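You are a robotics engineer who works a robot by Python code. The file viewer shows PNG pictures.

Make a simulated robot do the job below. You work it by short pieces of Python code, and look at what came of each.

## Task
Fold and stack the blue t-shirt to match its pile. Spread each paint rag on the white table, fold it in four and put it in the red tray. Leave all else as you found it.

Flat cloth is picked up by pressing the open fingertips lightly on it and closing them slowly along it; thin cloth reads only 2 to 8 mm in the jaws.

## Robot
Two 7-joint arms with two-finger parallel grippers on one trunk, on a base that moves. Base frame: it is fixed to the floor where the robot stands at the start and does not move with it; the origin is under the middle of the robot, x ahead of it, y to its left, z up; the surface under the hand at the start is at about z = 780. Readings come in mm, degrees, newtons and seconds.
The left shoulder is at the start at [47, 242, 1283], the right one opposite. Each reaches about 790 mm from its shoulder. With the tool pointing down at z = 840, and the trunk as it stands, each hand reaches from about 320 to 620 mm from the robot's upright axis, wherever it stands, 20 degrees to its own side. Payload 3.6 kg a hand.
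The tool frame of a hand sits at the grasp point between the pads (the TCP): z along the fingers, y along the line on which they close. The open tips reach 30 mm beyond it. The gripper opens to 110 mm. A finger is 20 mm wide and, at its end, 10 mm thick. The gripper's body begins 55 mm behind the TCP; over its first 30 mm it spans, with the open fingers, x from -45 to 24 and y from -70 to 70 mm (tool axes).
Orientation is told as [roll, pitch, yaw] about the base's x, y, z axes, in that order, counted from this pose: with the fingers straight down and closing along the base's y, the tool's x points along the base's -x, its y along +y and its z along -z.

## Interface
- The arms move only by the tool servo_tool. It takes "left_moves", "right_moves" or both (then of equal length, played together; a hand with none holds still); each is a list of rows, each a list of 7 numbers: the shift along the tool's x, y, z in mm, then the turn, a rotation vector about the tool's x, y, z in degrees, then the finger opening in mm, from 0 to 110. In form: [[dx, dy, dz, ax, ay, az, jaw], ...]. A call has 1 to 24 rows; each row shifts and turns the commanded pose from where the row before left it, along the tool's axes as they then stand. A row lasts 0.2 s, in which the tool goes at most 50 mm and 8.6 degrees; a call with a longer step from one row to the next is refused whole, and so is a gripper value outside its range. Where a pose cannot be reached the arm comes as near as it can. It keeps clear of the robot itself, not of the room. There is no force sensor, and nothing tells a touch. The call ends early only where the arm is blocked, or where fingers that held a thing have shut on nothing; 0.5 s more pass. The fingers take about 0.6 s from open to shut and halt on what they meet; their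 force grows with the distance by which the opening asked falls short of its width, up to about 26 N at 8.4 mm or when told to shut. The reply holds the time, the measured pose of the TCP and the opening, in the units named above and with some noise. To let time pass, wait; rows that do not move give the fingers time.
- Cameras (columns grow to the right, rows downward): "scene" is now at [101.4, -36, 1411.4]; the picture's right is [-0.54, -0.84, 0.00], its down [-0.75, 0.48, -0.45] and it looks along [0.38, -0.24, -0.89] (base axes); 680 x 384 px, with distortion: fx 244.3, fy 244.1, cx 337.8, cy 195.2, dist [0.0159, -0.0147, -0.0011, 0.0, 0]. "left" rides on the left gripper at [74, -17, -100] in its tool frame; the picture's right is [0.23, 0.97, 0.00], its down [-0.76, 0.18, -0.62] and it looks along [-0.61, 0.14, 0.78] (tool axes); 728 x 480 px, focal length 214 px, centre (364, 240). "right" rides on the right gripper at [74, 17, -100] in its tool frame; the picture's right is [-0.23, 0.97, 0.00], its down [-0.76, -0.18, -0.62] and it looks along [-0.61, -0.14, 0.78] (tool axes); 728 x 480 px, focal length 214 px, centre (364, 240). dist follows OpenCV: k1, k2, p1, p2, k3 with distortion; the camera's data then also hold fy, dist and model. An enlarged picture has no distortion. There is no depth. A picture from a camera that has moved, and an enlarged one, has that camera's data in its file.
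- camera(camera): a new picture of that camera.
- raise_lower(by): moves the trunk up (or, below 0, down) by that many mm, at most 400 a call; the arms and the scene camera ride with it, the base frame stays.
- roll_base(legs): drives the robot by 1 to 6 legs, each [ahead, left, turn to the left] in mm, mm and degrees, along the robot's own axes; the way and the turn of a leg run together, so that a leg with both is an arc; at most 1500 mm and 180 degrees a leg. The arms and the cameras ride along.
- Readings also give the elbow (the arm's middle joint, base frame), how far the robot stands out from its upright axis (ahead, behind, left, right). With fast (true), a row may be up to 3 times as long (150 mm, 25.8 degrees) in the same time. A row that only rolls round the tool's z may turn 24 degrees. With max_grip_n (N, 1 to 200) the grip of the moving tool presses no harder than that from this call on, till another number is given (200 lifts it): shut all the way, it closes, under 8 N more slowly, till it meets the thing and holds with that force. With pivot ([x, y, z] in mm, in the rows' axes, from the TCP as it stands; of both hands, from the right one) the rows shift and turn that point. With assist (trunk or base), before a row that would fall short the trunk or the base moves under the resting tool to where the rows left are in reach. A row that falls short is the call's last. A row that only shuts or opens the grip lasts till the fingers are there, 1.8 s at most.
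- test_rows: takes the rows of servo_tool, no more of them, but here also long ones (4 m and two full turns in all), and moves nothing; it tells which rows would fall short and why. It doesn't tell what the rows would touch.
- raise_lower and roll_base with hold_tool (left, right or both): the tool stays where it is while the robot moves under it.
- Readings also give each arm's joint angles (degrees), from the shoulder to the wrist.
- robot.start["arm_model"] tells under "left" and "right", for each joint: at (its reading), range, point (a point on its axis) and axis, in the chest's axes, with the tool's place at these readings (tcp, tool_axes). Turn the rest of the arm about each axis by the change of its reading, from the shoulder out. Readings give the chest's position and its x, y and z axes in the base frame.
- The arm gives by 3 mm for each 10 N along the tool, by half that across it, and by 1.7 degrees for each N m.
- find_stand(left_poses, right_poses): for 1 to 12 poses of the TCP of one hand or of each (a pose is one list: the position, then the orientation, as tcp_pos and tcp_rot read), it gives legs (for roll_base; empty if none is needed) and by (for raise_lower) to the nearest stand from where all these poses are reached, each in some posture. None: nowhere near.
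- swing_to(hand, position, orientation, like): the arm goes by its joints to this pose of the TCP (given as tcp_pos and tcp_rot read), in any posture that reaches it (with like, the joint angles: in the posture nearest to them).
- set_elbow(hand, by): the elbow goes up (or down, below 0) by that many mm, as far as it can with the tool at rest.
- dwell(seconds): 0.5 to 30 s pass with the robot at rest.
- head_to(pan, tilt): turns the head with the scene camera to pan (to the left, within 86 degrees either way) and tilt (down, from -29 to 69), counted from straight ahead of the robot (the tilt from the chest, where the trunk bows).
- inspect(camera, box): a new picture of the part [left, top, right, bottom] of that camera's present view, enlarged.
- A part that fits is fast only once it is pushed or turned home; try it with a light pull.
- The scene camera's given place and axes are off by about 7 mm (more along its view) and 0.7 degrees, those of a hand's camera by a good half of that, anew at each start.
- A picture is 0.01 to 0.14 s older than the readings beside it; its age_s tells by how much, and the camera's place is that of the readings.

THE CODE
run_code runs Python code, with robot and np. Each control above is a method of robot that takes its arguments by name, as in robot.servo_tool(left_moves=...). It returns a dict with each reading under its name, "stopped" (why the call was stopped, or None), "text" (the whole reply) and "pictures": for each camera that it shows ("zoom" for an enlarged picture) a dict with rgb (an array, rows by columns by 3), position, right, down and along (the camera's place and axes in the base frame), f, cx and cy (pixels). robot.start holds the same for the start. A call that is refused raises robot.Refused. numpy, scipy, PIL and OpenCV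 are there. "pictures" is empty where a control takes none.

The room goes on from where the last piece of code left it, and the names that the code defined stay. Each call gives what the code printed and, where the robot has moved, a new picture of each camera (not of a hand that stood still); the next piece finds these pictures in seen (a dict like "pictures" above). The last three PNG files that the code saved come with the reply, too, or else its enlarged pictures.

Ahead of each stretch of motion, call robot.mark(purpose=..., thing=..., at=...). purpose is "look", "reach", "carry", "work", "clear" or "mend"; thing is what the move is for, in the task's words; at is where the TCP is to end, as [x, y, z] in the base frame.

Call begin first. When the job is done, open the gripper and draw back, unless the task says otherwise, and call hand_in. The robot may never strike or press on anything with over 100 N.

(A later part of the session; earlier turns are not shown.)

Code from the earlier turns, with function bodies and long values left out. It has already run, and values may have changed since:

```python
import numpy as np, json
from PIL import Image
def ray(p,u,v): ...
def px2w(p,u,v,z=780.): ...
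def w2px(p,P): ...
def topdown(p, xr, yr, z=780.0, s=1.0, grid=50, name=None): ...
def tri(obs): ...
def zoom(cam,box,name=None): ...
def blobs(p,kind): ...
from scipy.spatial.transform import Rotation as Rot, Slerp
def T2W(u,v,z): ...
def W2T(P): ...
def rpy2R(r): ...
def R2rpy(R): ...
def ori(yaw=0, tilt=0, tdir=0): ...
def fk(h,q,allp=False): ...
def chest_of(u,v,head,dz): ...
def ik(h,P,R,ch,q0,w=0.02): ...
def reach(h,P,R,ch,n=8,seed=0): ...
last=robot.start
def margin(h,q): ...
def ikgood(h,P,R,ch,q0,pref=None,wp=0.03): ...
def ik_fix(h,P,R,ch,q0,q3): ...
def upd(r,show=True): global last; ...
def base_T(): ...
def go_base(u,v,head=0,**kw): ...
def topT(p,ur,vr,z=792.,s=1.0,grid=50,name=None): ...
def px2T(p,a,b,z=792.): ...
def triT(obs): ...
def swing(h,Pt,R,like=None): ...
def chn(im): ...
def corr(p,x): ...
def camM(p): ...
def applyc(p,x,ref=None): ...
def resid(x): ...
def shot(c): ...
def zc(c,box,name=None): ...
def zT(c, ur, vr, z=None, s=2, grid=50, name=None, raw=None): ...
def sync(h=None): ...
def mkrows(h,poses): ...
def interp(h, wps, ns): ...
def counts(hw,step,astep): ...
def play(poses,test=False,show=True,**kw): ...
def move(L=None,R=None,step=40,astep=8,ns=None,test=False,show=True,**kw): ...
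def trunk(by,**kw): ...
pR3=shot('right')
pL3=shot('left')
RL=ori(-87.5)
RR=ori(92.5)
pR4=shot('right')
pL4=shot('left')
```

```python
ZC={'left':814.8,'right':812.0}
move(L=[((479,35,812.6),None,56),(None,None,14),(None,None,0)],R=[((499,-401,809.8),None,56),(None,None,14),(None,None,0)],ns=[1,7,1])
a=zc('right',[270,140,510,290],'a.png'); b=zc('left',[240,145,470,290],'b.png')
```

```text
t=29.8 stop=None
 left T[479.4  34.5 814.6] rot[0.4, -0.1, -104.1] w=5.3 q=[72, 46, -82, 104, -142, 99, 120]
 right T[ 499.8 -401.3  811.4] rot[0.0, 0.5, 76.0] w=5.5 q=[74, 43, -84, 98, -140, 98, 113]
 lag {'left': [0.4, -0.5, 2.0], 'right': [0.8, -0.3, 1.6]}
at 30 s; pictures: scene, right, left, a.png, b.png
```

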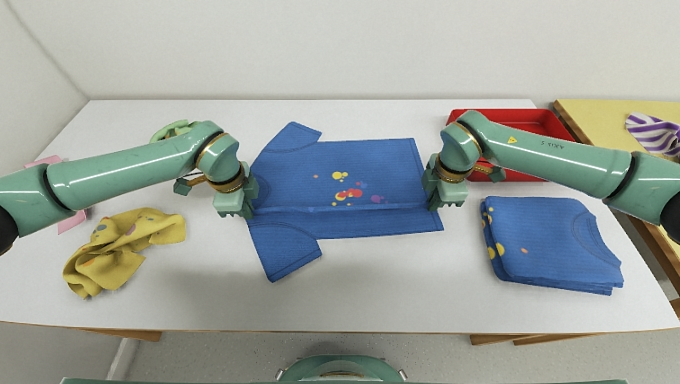

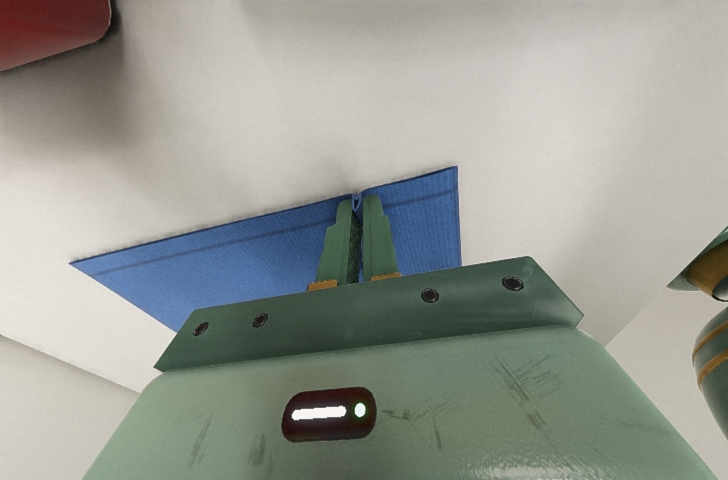

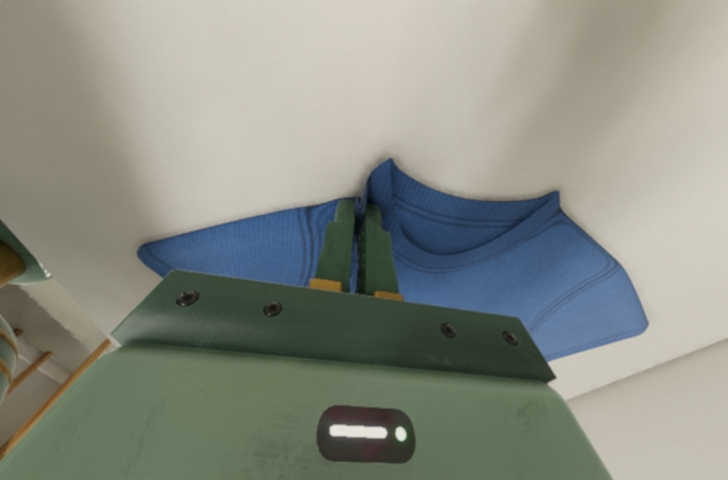

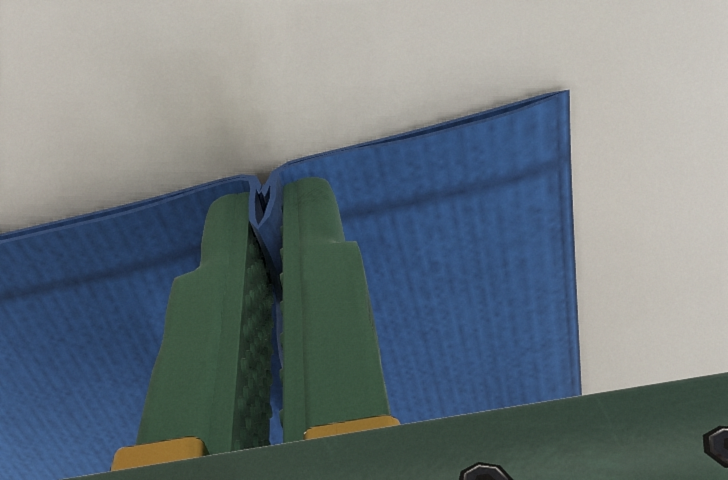

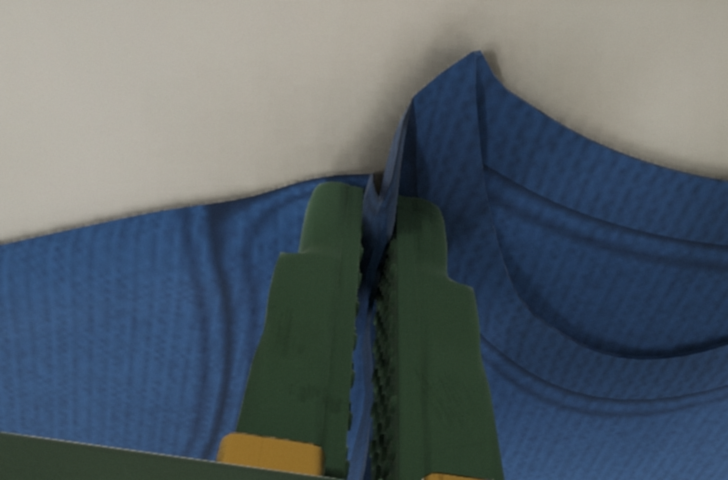

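```python
robot.mark(purpose='work',thing='blue t-shirt',at=T2W(305,35,1175).tolist())
RL=ori(-90); RR=ori(90)
move(L=[((478,35,845),None,0),((450,35,930),None,0),((375,35,1060),RL,0),((320,35,1145),None,0),((305,35,1175),None,0)],
     R=[((496,-401,842),None,0),((462,-401,927),None,0),((378,-401.5,1057),RR,0),((320,-401.5,1142),None,0),((305,-401.5,1172),None,0)],step=[16,28,32,28,16])
```

```text
t=34.2 stop=None
 left T[ 304.5   34.5 1173.5] rot[-0.1, 0.3, -106.7] w=5.1 q=[119, 54, -62, 133, -108, 146, 121]
 right T[ 304.8 -400.3 1171.1] rot[0.0, 0.6, 73.7] w=5.5 q=[117, 53, -60, 133, -110, 147, 121]
 lag {'left': [-0.5, -0.5, -1.5], 'right': [-0.2, 1.2, -0.9]}
at 34 s; pictures: scene, right, left
```

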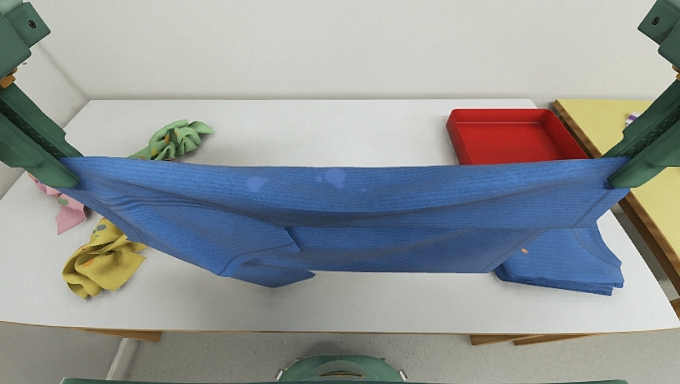

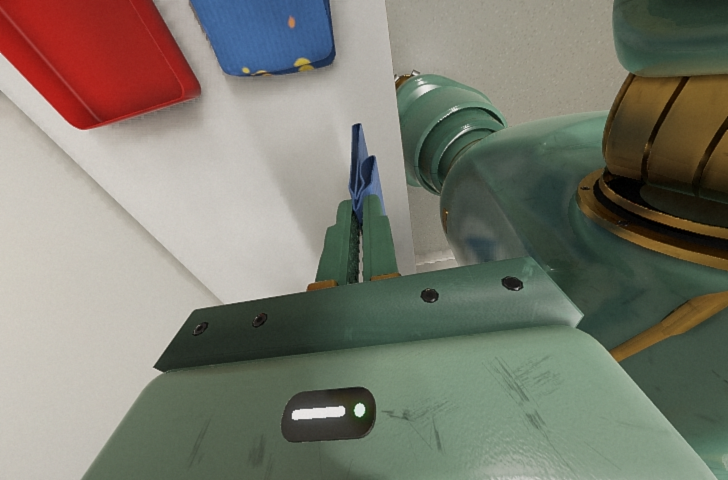

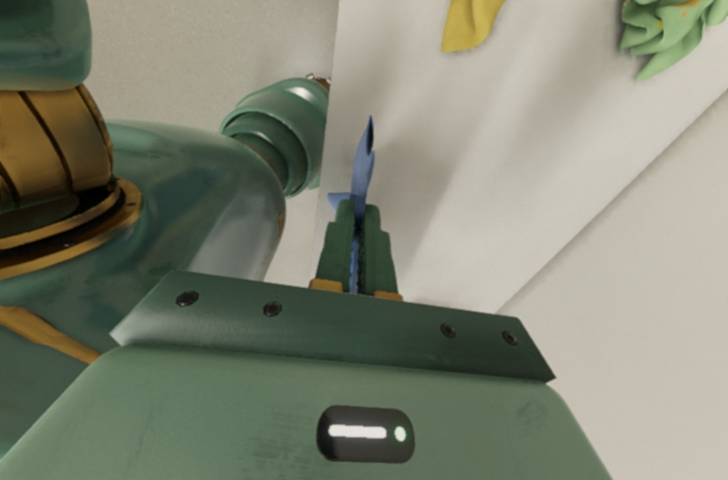

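```python
robot.mark(purpose='work',thing='blue t-shirt',at=T2W(668,35,826).tolist())
path=[(320,1168),(350,1147),(520,985),(645,858),(668,826)]
Lw=[((u,35,z),None,0) for u,z in path]; Rw=[((u,-401.5,z-3),None,0) for u,z in path]
move(L=Lw,R=Rw,step=[18,20,28,26,14],test=True)
move(L=Lw,R=Rw,step=[18,20,28,26,14])
```

```text
every row is in reach
t=40.8 stop=None
 left T[668.1  34.8 825.5] rot[0.1, 0.1, -106.7] w=5.1 q=[84, 13, -83, 31, -130, 94, 80]
 right T[ 669.  -402.   822.3] rot[-0.2, 0.5, 73.7] w=5.5 q=[83, 12, -82, 30, -131, 94, 80]
 lag {'left': [0.1, -0.2, -0.5], 'right': [1.0, -0.5, -0.7]}
at 41 s; pictures: scene, right, left
```

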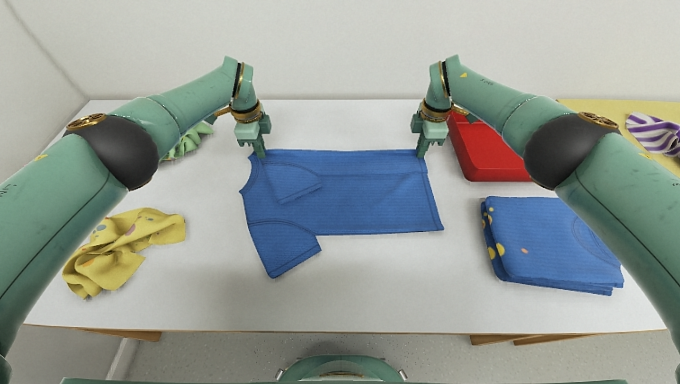

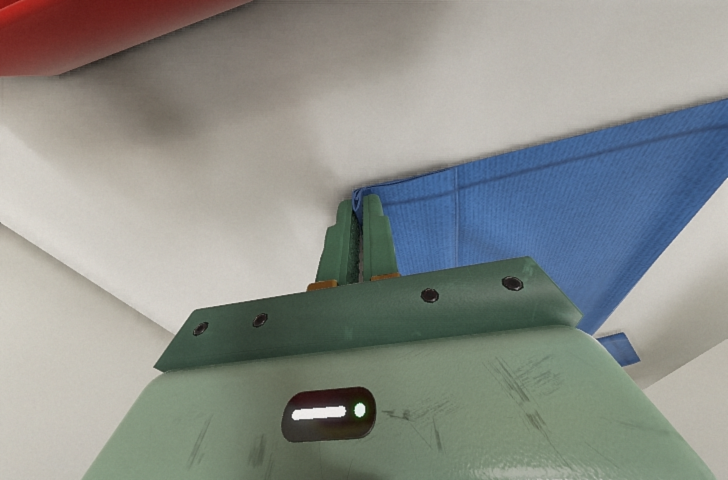

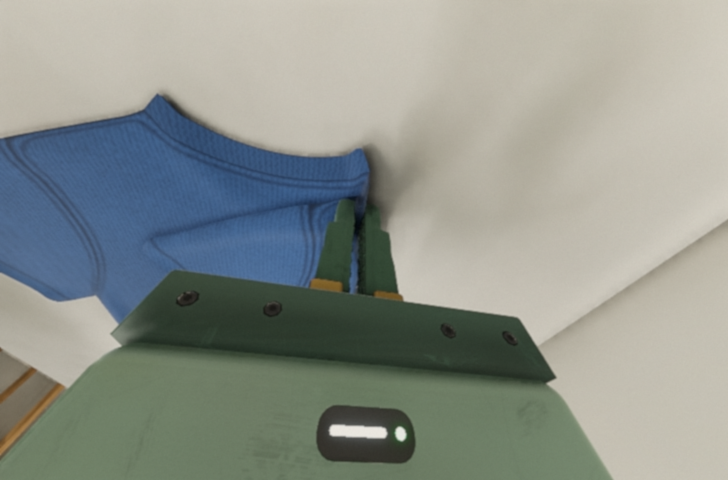

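```python
robot.mark(purpose='clear',thing='blue t-shirt',at=T2W(690,35,880).tolist())
Lw=[((674,35,828),ori(-90,4),30),((690,35,833),ori(-90,10),40),((700,35,848),ori(-90,14),44),((680,30,890),ori(-90,8),44)]
Rw=[((674,-401.5,825),ori(90,4),30),((690,-401.5,830),ori(90,10),40),((700,-401.5,845),ori(90,14),44),((680,-401.5,887),ori(90,8),44)]
move(L=Lw,R=Rw,ns=[3,2,1,2],test=True)
move(L=Lw,R=Rw,ns=[3,2,1,2])
q=zT('scene',(280,740),(-470,120),s=2,name='a.png')
```

```text
every row is in reach
t=43.3 stop=None
 left T[679.7  29.7 890. ] rot[7.9, 0.3, -106.7] w=44.5 q=[88, 21, -83, 51, -133, 94, 91]
 right T[ 680.9 -401.3  885.6] rot[-8.1, 0.3, 73.6] w=44.3 q=[88, 21, -82, 50, -134, 94, 91]
 lag {'left': [-0.3, -0.3, 0.0], 'right': [0.9, 0.2, -1.4]}
at 43 s; pictures: scene, right, left, a.png
```

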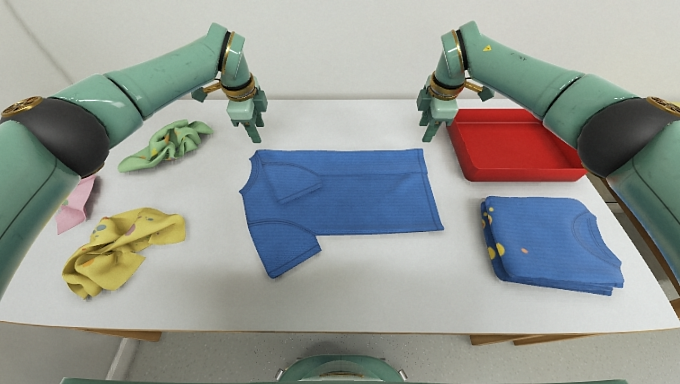

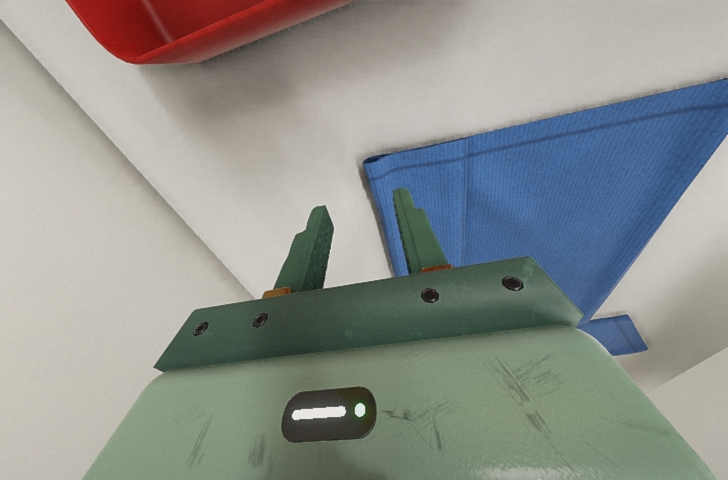

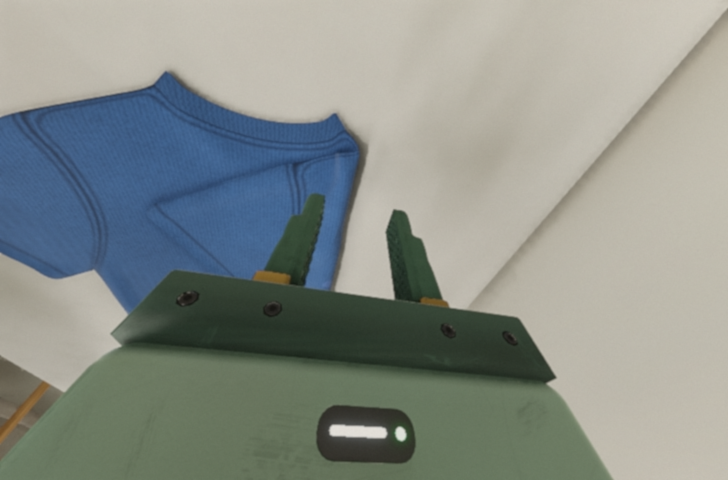

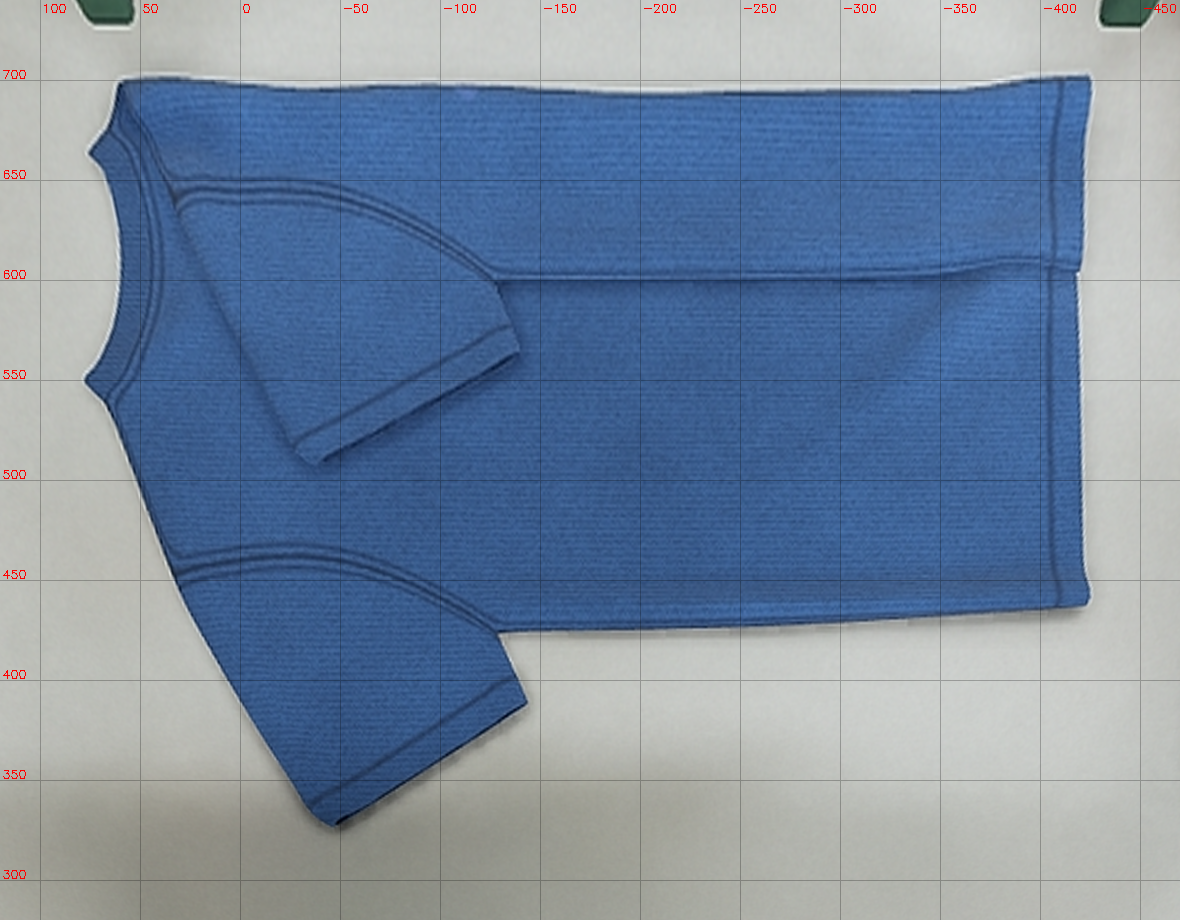

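```python
a=zc('scene',[380,185,460,245],'a.png'); b=zc('right',[600,50,728,170],'b.png'); c=zc('scene',[245,215,345,290],'c.png')
```

```text
at 43 s; pictures: a.png, b.png, c.png
```

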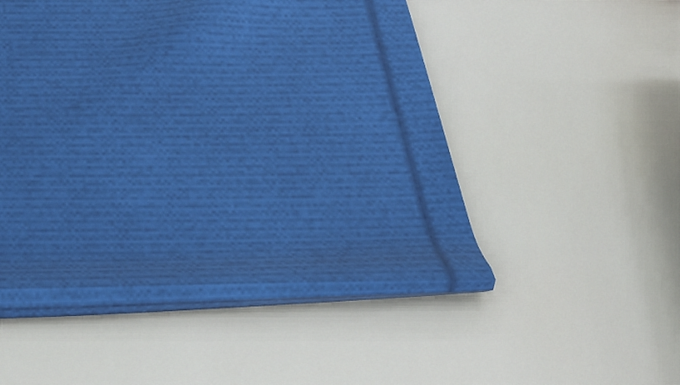

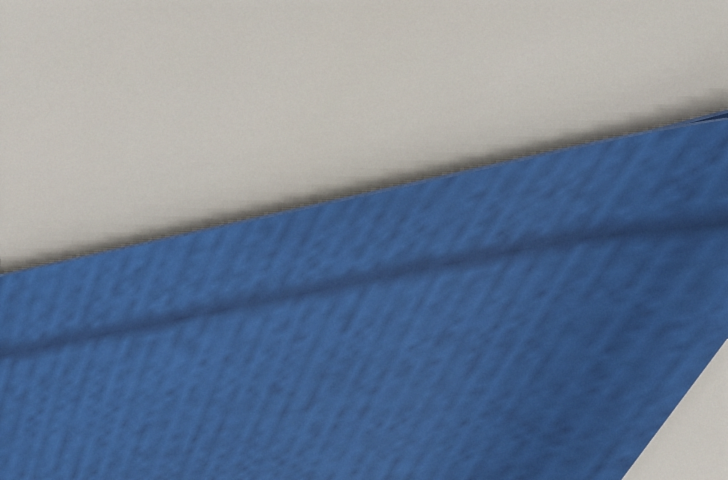

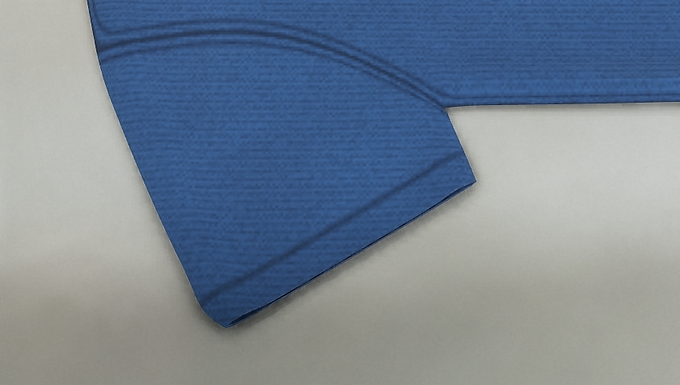

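```python
robot.mark(purpose='reach',thing='blue t-shirt',at=T2W(350,-46,813).tolist())
Lw=[((560,0,895),ori(-90),38),((400,-36,880),None,32),((350,-46,840),None,32)]
Rw=[((600,-404,890),ori(90),38),((485,-407,872),None,32),((452,-408,840),None,32)]
move(L=Lw,R=Rw,step=[42,42,25])
a=zT('left',(290,430),(-110,20),z=785,s=3,grid=10); b=zT('right',(390,530),(-460,-330),z=785,s=3,grid=10,raw='b.png')
Image.fromarray(np.hstack([topT(a,(290,430),(-110,20),785,4,10),topT(b,(390,530),(-460,-330),785,4,10)])).save('a.png')
```

```text
t=45.9 stop=None
 left T[348.9 -45.6 839.6] rot[0.1, 0.1, -106.7] w=33.2 q=[73, 41, -90, 130, -152, 109, 144]
 right T[ 453.1 -408.8  839. ] rot[0.2, 0.2, 73.6] w=32.3 q=[75, 50, -84, 112, -141, 101, 121]
 lag {'left': [-1.1, 0.4, -0.4], 'right': [1.1, -0.8, -1.0]}
at 46 s; pictures: scene, right, left, b.png, a.png
```

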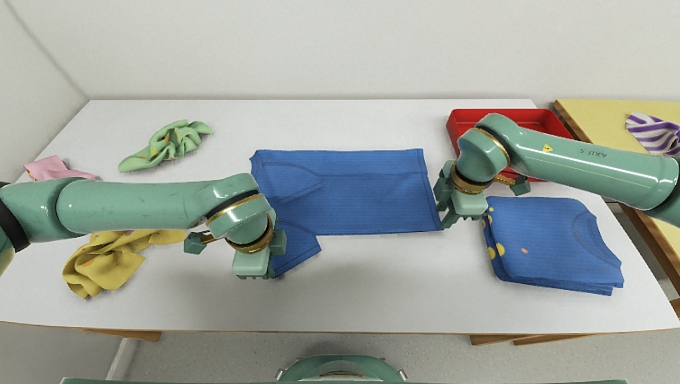

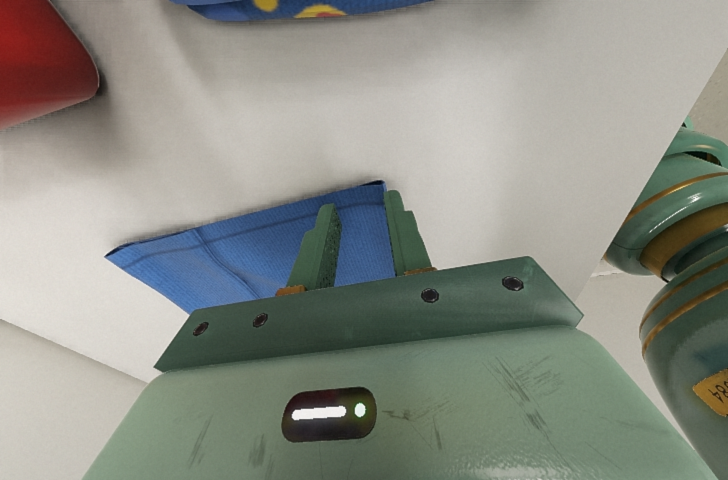

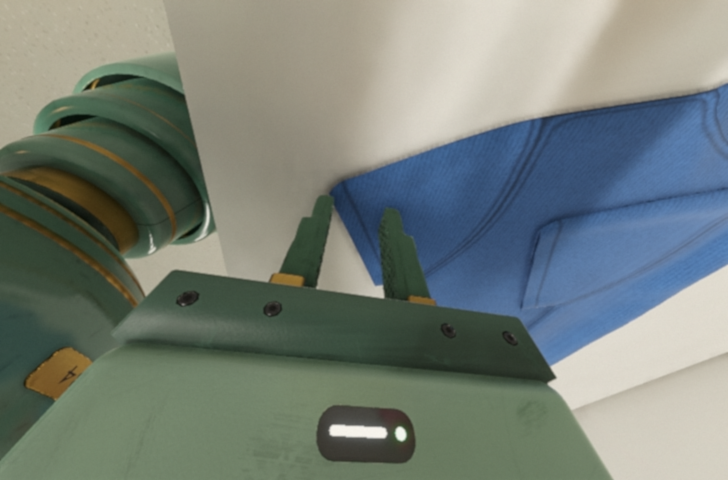

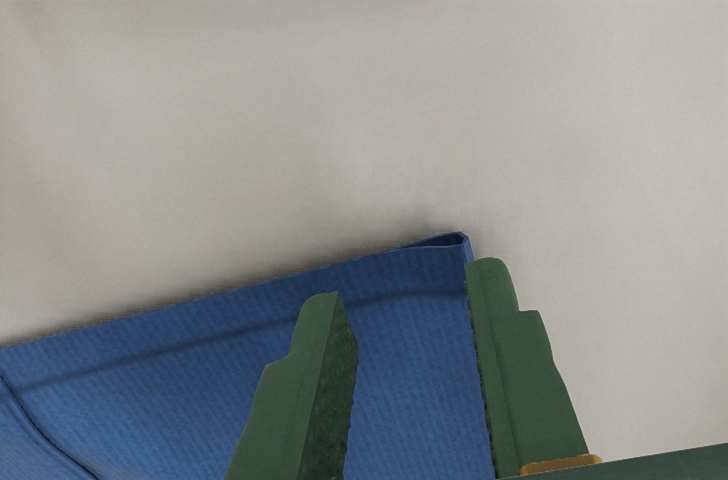

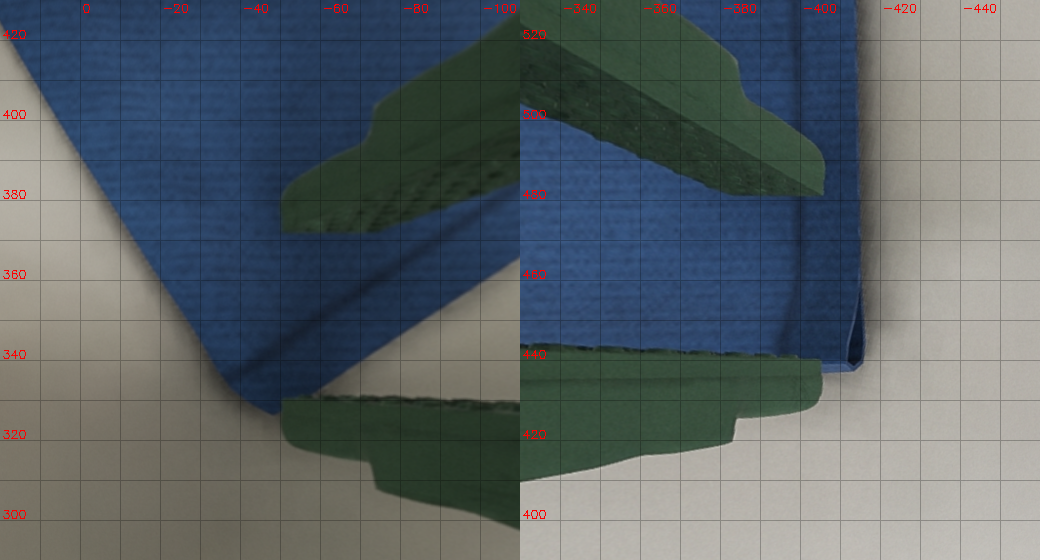

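```python
def pinch_wps(h,Pt,w,shift=(0,0),press=2.2,zc_=None,R=None):
    # touch down at Pt=(u,v), close slowly; shift = TCP travel during the closing
    z=(ZC[h] if zc_ is None else zc_); u,v=Pt; su,sv=shift
    f=(w-13)/(w-5.)
    return [((u,v,z+8),R,w),((u,v,z-press),None,w),((u,v,z-press-.1),None,w),((u+su*f,v+sv*f,z-press+.2),None,13),((u+su,v+sv,z-press),None,0),((u+su,v+sv,z-press+.3),None,0)]
def pinch_ns(w,n0=1): return [n0,2,1,max(3,int(np.ceil((w-13)/5.5))),1,3]
move(L=pinch_wps('left',(351,-45),32,(13,0)),R=pinch_wps('right',(455,-405),32,(13,0)),ns=pinch_ns(32))
a=zc('right',[290,150,440,260],'a.png'); b=zc('left',[280,150,430,260],'b.png')
```

```text
t=48.3 stop=None
 left T[362.  -44.8 814.2] rot[-0.1, 0.0, -106.9] w=3.2 q=[70, 41, -90, 125, -153, 105, 142]
 right T[ 468.  -405.1  811.4] rot[0.1, 0.1, 73.6] w=2.7 q=[72, 47, -84, 106, -142, 98, 120]
 lag {'left': [-2.0, 0.2, 1.3], 'right': [0.0, -0.1, 1.3]}
at 48 s; pictures: scene, right, left, a.png, b.png
```

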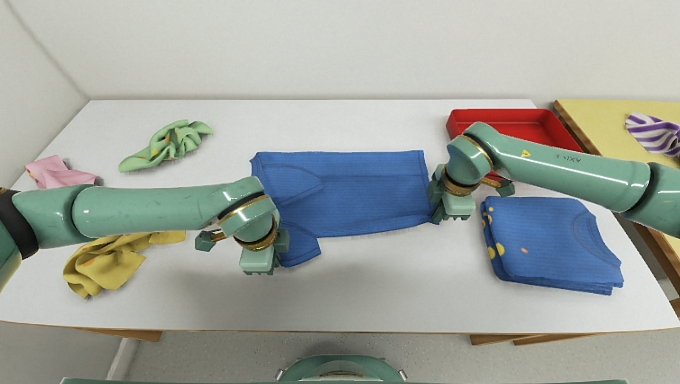

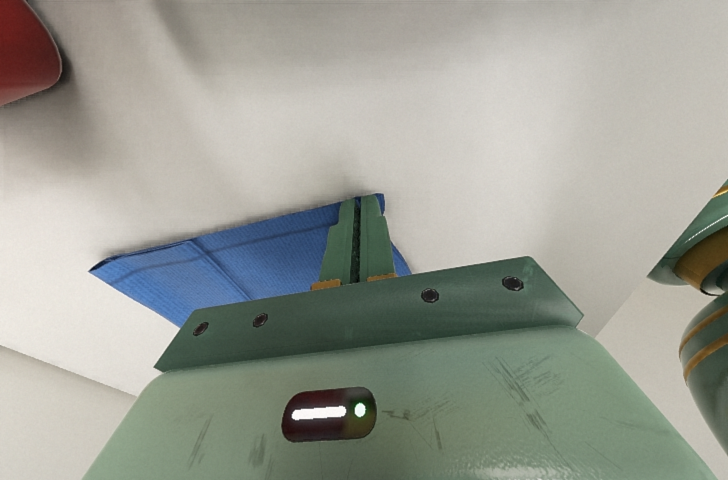

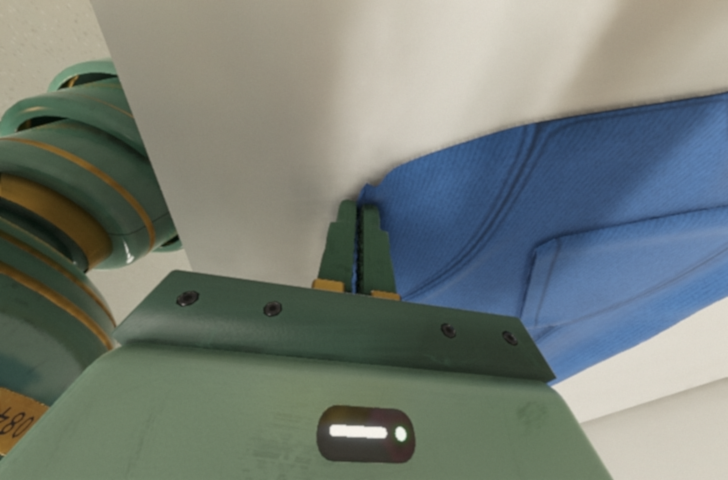

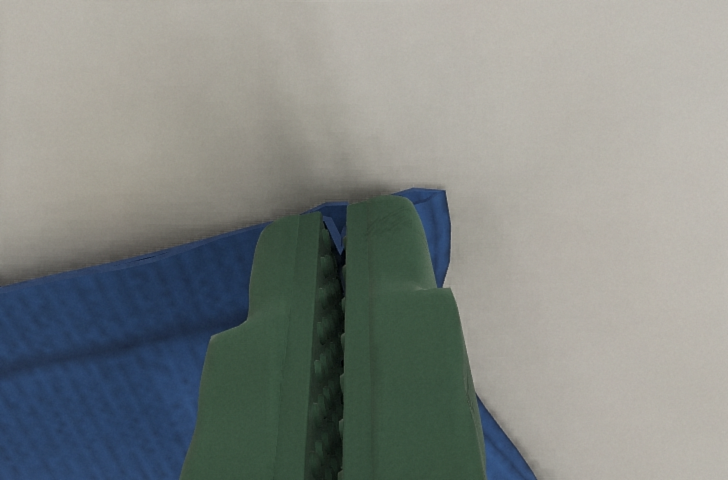

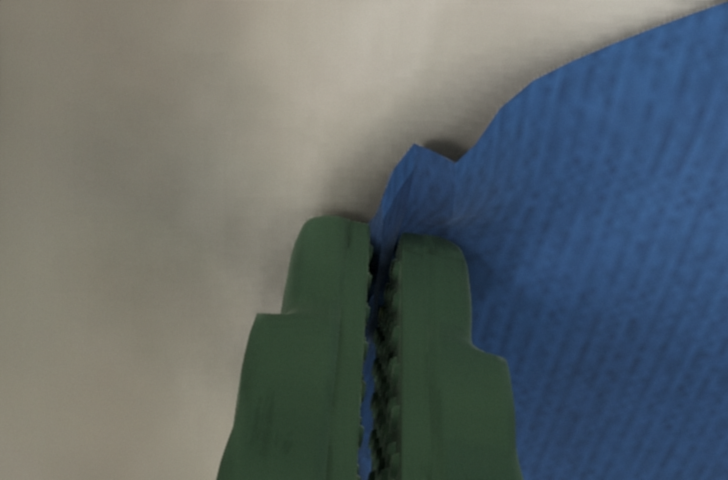

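```python
q=zT('scene',(280,740),(-470,120),s=2,name='a.png')
```

```text
at 48 s; pictures: a.png
```

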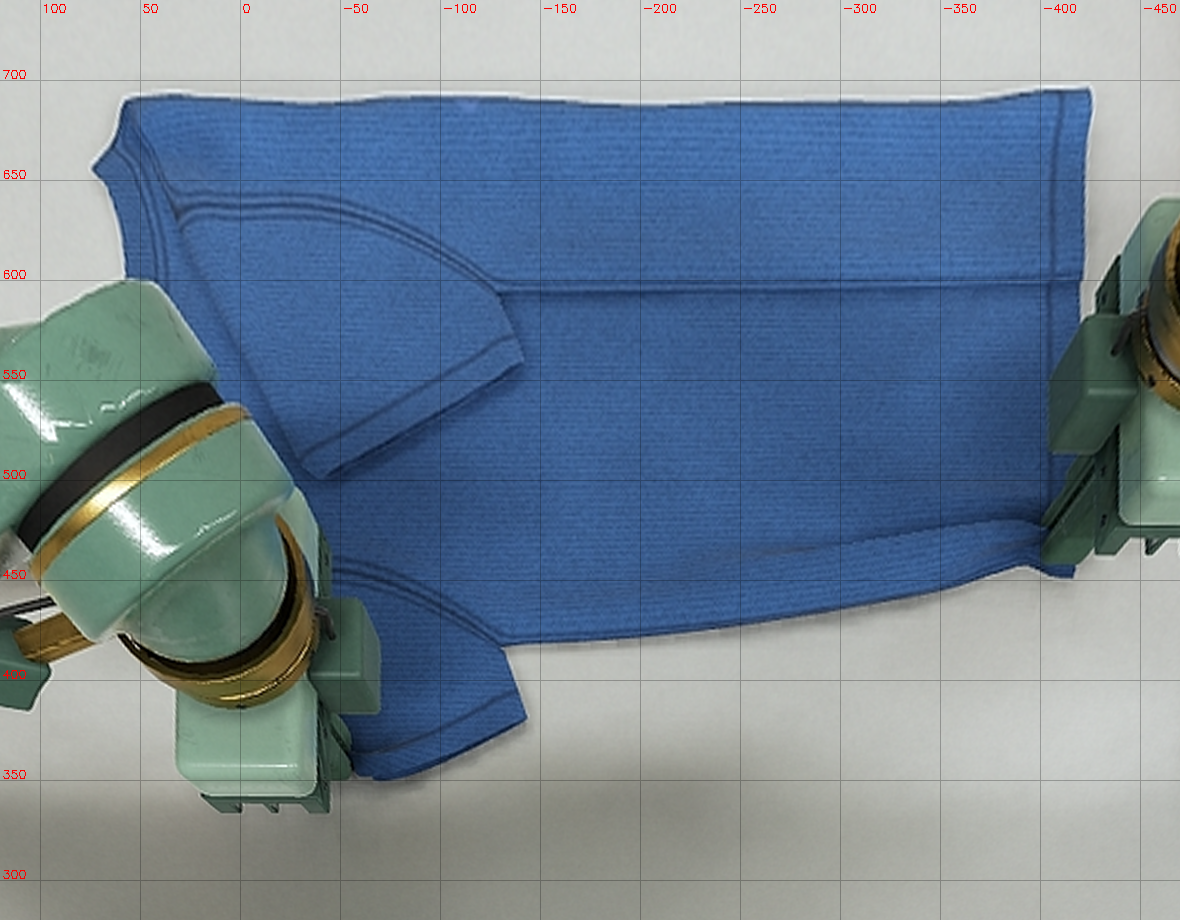

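```python
robot.mark(purpose='work',thing='blue t-shirt',at=T2W(630,-45,828).tolist())
def arc(h,u0,u1,v0,v1,H,zend,n=14,p=1.5):
    out=[]
    for i in range(1,n+1):
        ph=np.pi*i/n; c=-np.cos(ph); 
        s=(1-abs(c)**p)**(1/p); f=(c+1)/2
        z=ZC[h]+ (H*s if c<=0 else zend+(H-zend)*s)
        out.append(((u0+(u1-u0)*f,v0+(v1-v0)*f,z),None,0))
    return out
Lw=arc('left',364,630,-45,-45,130,15); Rw=arc('right',468,540,-405,-405,42,14)
move(L=Lw,R=Rw,ns=[1]*14)
q=zT('scene',(280,740),(-470,120),s=2,name='a.png'); a=zc('right',[230,130,530,300],'b.png')
```

```text
t=51.6 stop=None
 left T[629.7 -45.1 829.8] rot[-0.2, 0.1, -106.4] w=2.3 q=[82, 14, -84, 52, -134, 98, 98]
 right T[ 541.  -405.3  825.6] rot[0.1, 0.4, 73.5] w=2.5 q=[77, 39, -83, 88, -138, 99, 109]
 lag {'left': [-0.3, -0.1, 0.0], 'right': [1.0, -0.3, -0.4]}
at 52 s; pictures: scene, right, left, a.png, b.png
```

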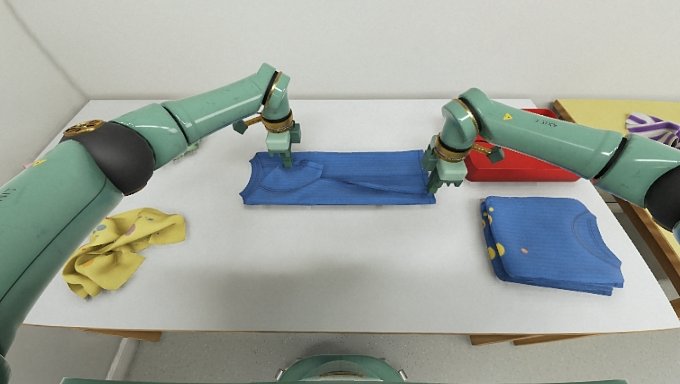

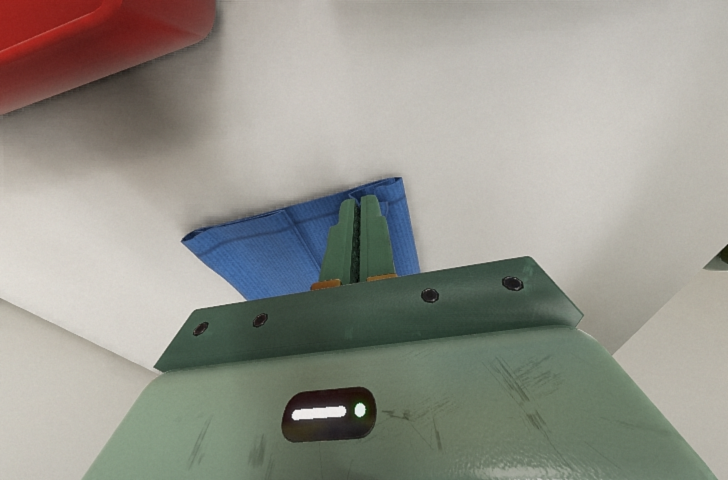

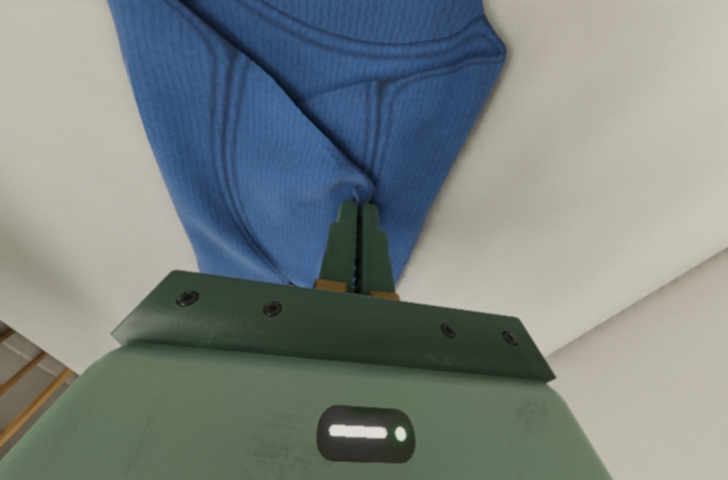

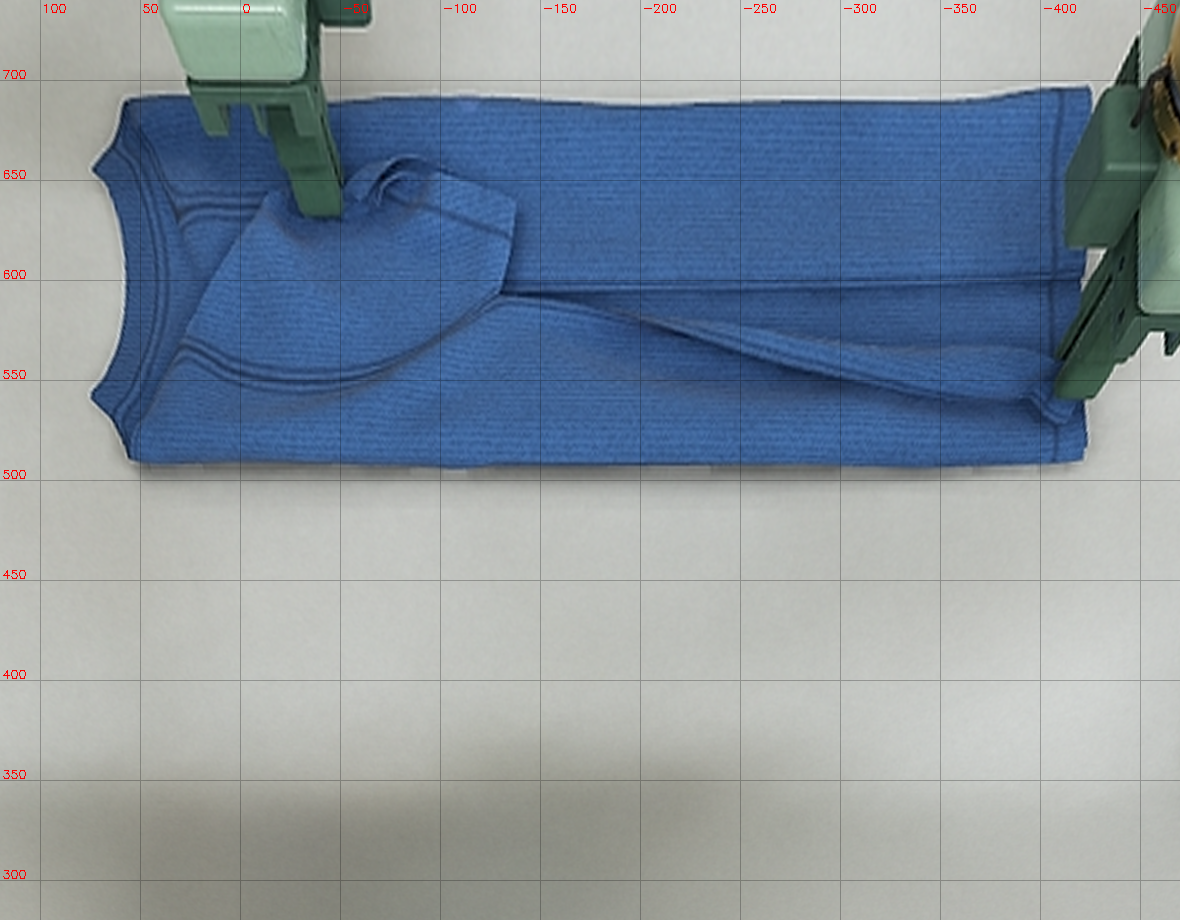

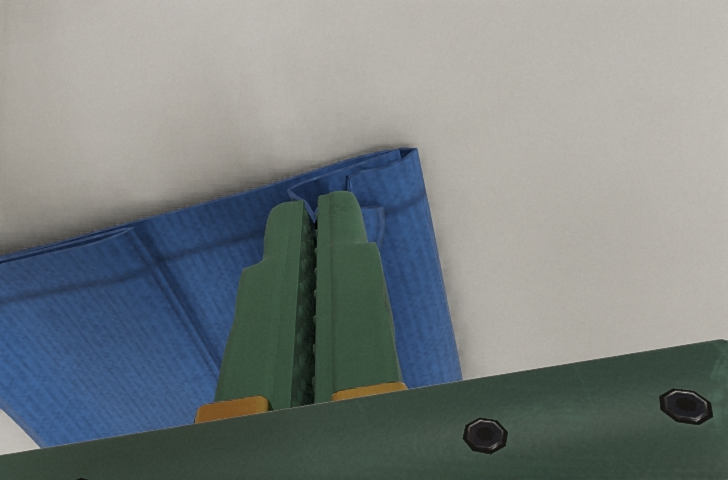

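```python
robot.mark(purpose='clear',thing='blue t-shirt',at=T2W(660,-45,875).tolist())
Lw=[((636,-45,832),None,30),((660,-45,836),ori(-90,4),44),((668,-45,875),ori(-90,4),50)]
Rw=[((546,-405,828),None,30),((572,-405,832),None,44),((585,-405,872),None,50)]
move(L=Lw,R=Rw,ns=[3,2,2])
q=zT('scene',(440,740),(-470,120),s=2,name='a.png'); a=zc('right',[230,110,530,300],'b.png')
```

```text
t=53.5 stop=None
 left T[667.6 -45.8 874.5] rot[3.8, 0.0, -106.4] w=49.8 q=[88, 10, -83, 43, -133, 97, 93]
 right T[ 585.8 -405.5  871.5] rot[0.2, 0.5, 73.6] w=50.5 q=[84, 34, -83, 78, -134, 104, 101]
 lag {'left': [-0.4, -0.8, -0.5], 'right': [0.8, -0.5, -0.5]}
at 54 s; pictures: scene, right, left, a.png, b.png
```

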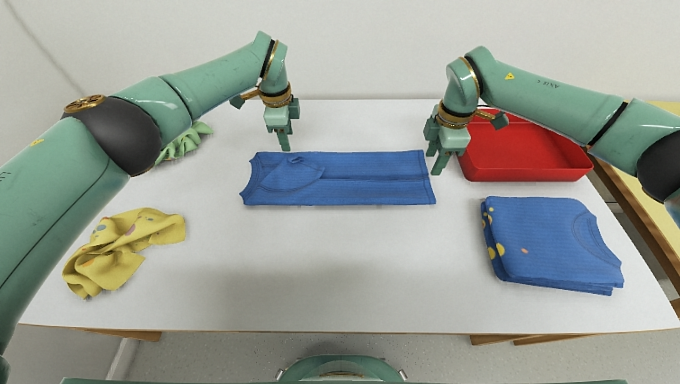

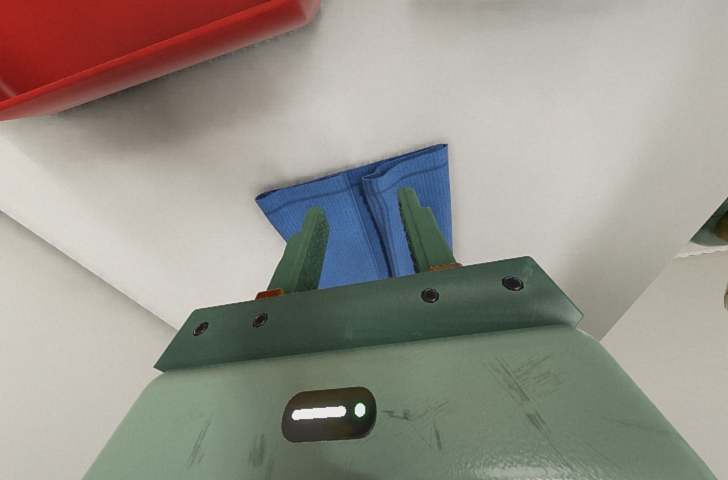

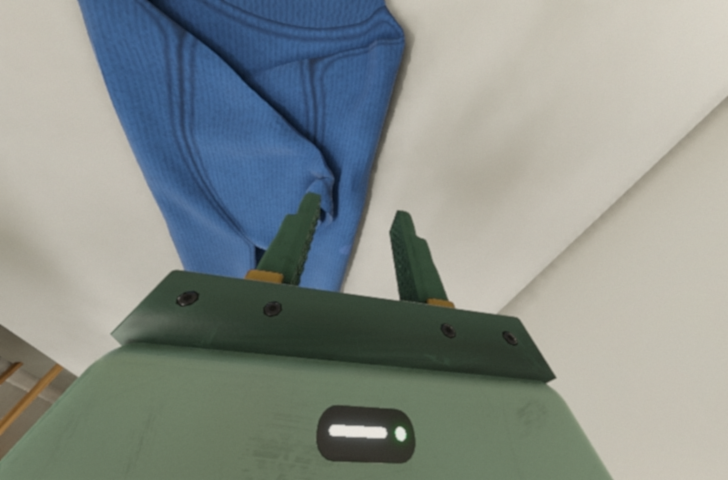

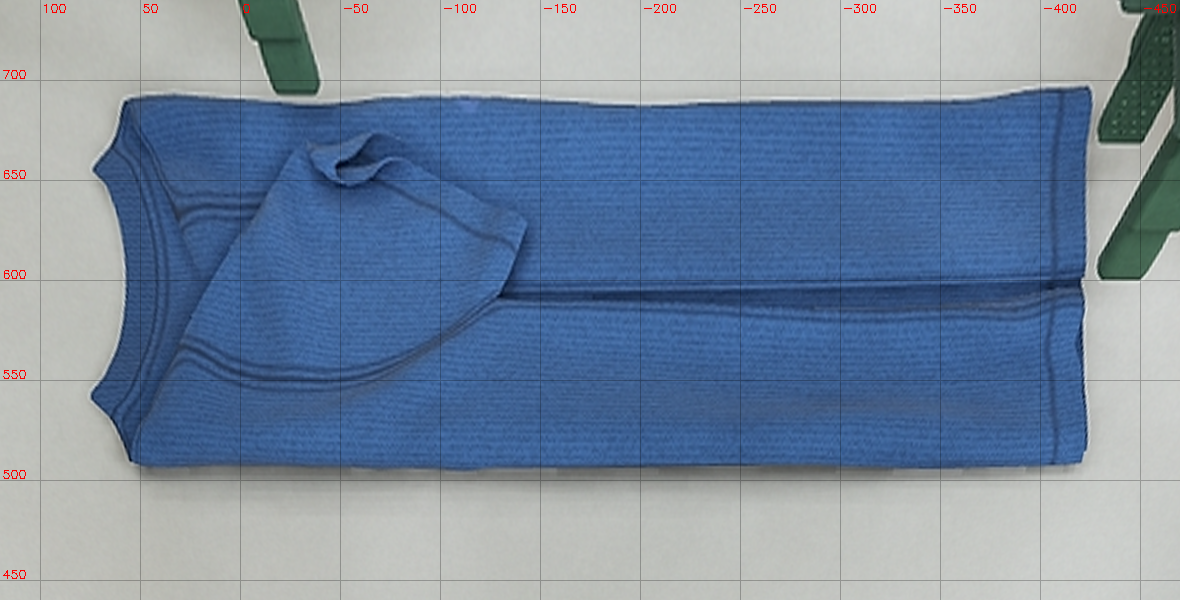

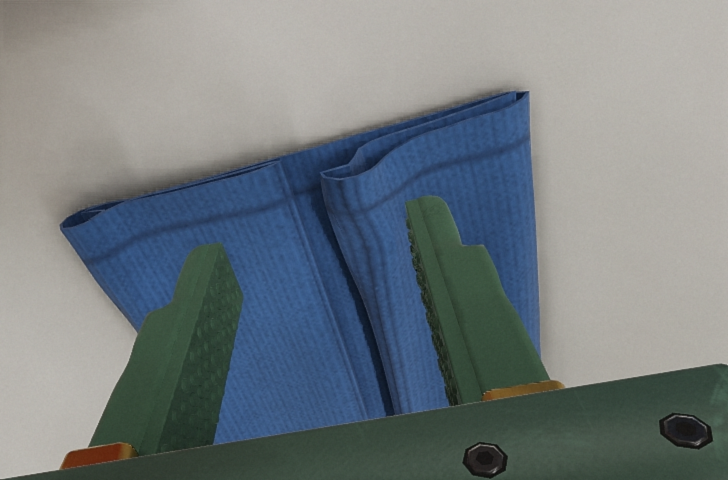

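```python
def chest_rel():
    x,y,hd=last['robot x, y, heading']; Rz=Rot.from_euler('z',hd,degrees=True).as_matrix()
    return Rz.T@(np.array(last['chest position'])-[x,y,0]), Rz.T@np.array(last['chest axes']).T
CH120=chest_rel(); print(CH120)
def chest_at(u,v,head,rel=None):
    c,C=rel or chest_rel(); Rz=Rot.from_euler('z',head-16.5,degrees=True).as_matrix()
    return T2W(u,v,0)+Rz@c, Rz@C
def to_now(stand,P,R):
    # the pose that stands to the present base as (P,R) stands to the base at 'stand'
    u,v,hd=base_T(); Rz=Rot.from_euler('z',hd-stand[2],degrees=True).as_matrix()
    return T2W(u,v,0)+Rz@(P-T2W(stand[0],stand[1],0)), Rz@R
for phi in [-10,-20,-30]:
  ch=chest_at(30,0,phi)
  for h,u,yaw,seed in [('left',678,180,[80,15,-85,40,-132,95,-160]),('right',520,0,[80,15,-85,40,-132,95,30])]:
    s=''
    for v in range(-250,151,50):
        q,ep,er=ikgood(h,T2W(u,v,820),ori(yaw),ch,seed)
        s+=' %d:%s'%(v,'(%d,q2 %d,q7 %d)'%(q[3],q[1],q[6]) if ep<1 else 'X')
    print(phi,h,s)
```

```text
(array([  63.13219413,   -1.64196955, 1163.9       ]), array([[ 9.85584532e-01,  6.92163537e-04,  1.69249048e-01],
       [-6.55288346e-04,  9.99980665e-01, -2.23052332e-04],
       [-1.69300000e-01,  1.00000000e-04,  9.85600000e-01]]))
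-10 left  -250:X -200:X -150:X -100:X -50:X 0:(34,q2 4,q7 12) 50:(47,q2 14,q7 13) 100:(54,q2 22,q7 12) 150:(58,q2 29,q7 9)
-10 right  -250:X -200:X -150:X -100:X -50:X 0:X 50:X 100:X 150:X
-20 left  -250:X -200:X -150:X -100:(33,q2 4,q7 19) -50:(50,q2 17,q7 23) 0:(60,q2 26,q7 23) 50:(67,q2 34,q7 22) 100:(71,q2 42,q7 19) 150:(74,q2 48,q7 15)
-20 right  -250:X -200:X -150:X -100:X -50:X 0:X 50:X 100:X 150:X
-30 left  -250:X -200:X -150:X -100:X -50:X 0:X 50:X 100:X 150:X
-30 right  -250:(54,q2 -4,q7 170) -200:(51,q2 -10,q7 170) -150:X -100:X -50:X 0:X 50:X 100:X 150:X
at 54 s; pictures: none, as the robot has not moved
```

```python
for phi in [-10,-20,-30]:
  ch=chest_at(30,0,phi)
  for h,u,yaw,seed in [('left',678,180,[80,15,-85,40,-132,95,20]),('right',520,0,[80,15,-85,40,-132,95,-150]),('right',520,180,[80,15,-85,40,-132,95,20])]:
    s=''
    for v in range(-200,151,50):
        q,ep,er=ikgood(h,T2W(u,v,820),ori(yaw),ch,seed)
        s+=' %d:%s'%(v,'(%d,q2 %d,q7 %d)'%(q[3],q[1],q[6]) if ep<1 else 'X')
    print(phi,h,yaw,s)
def test_stand(stand,L=None,R=None):
    kw={}
    for h,w in (('left',L),('right',R)):
        if w is None: continue
        ps=[(*to_now(stand,T2W(*Pt),Rm),40) for Pt,Rm in w]
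        kw[h+'_moves']=mkrows(h,ps)
    print(robot.test_rows(**kw)['text'])
st=(30,0,-20)
for yr in [(180,180,180),(180,-90,0)]:
    test_stand(st,L=[((600,100,900),ori(-140)),((678,0,880),ori(180)),((678,-70,860),ori(180)),((678,-70,818),ori(180)),((678,0,900),ori(180)),((678,40,960),ori(180)),((678,40,830),ori(180))],
      R=[((520,-300,900),ori(yr[0])),((520,-250,880),ori(yr[1])),((520,-70,860),ori(yr[2])),((520,-70,818),ori(yr[2])),((520,0,900),ori(yr[2])),((520,40,960),ori(yr[2])),((520,40,830),ori(yr[2]))])
```

```text
-10 left 180  -200:X -150:X -100:X -50:X 0:(34,q2 4,q7 13) 50:(47,q2 14,q7 14) 100:(54,q2 23,q7 13) 150:(58,q2 30,q7 10)
-10 right 0  -200:(86,q2 22,q7 -147) -150:(83,q2 16,q7 -145) -100:(79,q2 9,q7 -144) -50:(72,q2 1,q7 -144) 0:(64,q2 -6,q7 -144) 50:(52,q2 -17,q7 -146) 100:X 150:X
-10 right 180  -200:(86,q2 25,q7 23) -150:(83,q2 17,q7 28) -100:(79,q2 10,q7 31) -50:(72,q2 2,q7 33) 0:(64,q2 -6,q7 33) 50:(52,q2 -16,q7 31) 100:X 150:X
-20 left 180  -200:X -150:X -100:(33,q2 5,q7 20) -50:(50,q2 17,q7 24) 0:(60,q2 26,q7 25) 50:(67,q2 35,q7 23) 100:(71,q2 42,q7 21) 150:(74,q2 49,q7 17)
-20 right 0  -200:(71,q2 5,q7 -155) -150:(68,q2 0,q7 -153) -100:(63,q2 -6,q7 -152) -50:(55,q2 -14,q7 -153) 0:X 50:X 100:X 150:X
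-20 right 180  -200:(71,q2 8,q7 15) -150:(68,q2 2,q7 18) -100:(63,q2 -5,q7 21) -50:(55,q2 -14,q7 22) 0:X 50:X 100:X 150:X
-30 left 180  -200:X -150:(45,q2 17,q7 29) -100:(59,q2 28,q7 32) -50:(69,q2 37,q7 32) 0:(76,q2 45,q7 32) 50:(80,q2 53,q7 30) 100:(83,q2 60,q7 27) 150:(85,q2 66,q7 23)
-30 right 0  -200:(52,q2 -10,q7 -169) -150:(49,q2 -16,q7 -167) -100:X -50:X 0:X 50:X 100:X 150:X
-30 right 180  -200:(52,q2 -8,q7 3) -150:(49,q2 -15,q7 7) -100:X -50:X 0:X 50:X 100:X 150:X
right hand would fall short: row 6, 7 (row 6: joint 2 at its end (1 is at the shoulder); short by 52.0 mm and 0.0 degrees; no clear posture reaches the last pose from here; it does with the base 71.0 mm ahead and 71.0 to the left; it does with the tool turned by [11.0, -10.0, 0.0] degrees about the base axes; with assist the robot looks for a place from which the rows are in reach)
right hand would fall short: row 6, 7 (row 6: joint 2 at its end (1 is at the shoulder); short by 54.0 mm and 0.0 degrees; no clear posture reaches the last pose from here; it does with the base 71.0 mm ahead and 71.0 to the left; it does with the tool turned by [11.0, -10.0, 0.0] degrees about the base axes; with assist the robot looks for a place from which the rows are in reach)
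at 54 s; pictures: scene
```

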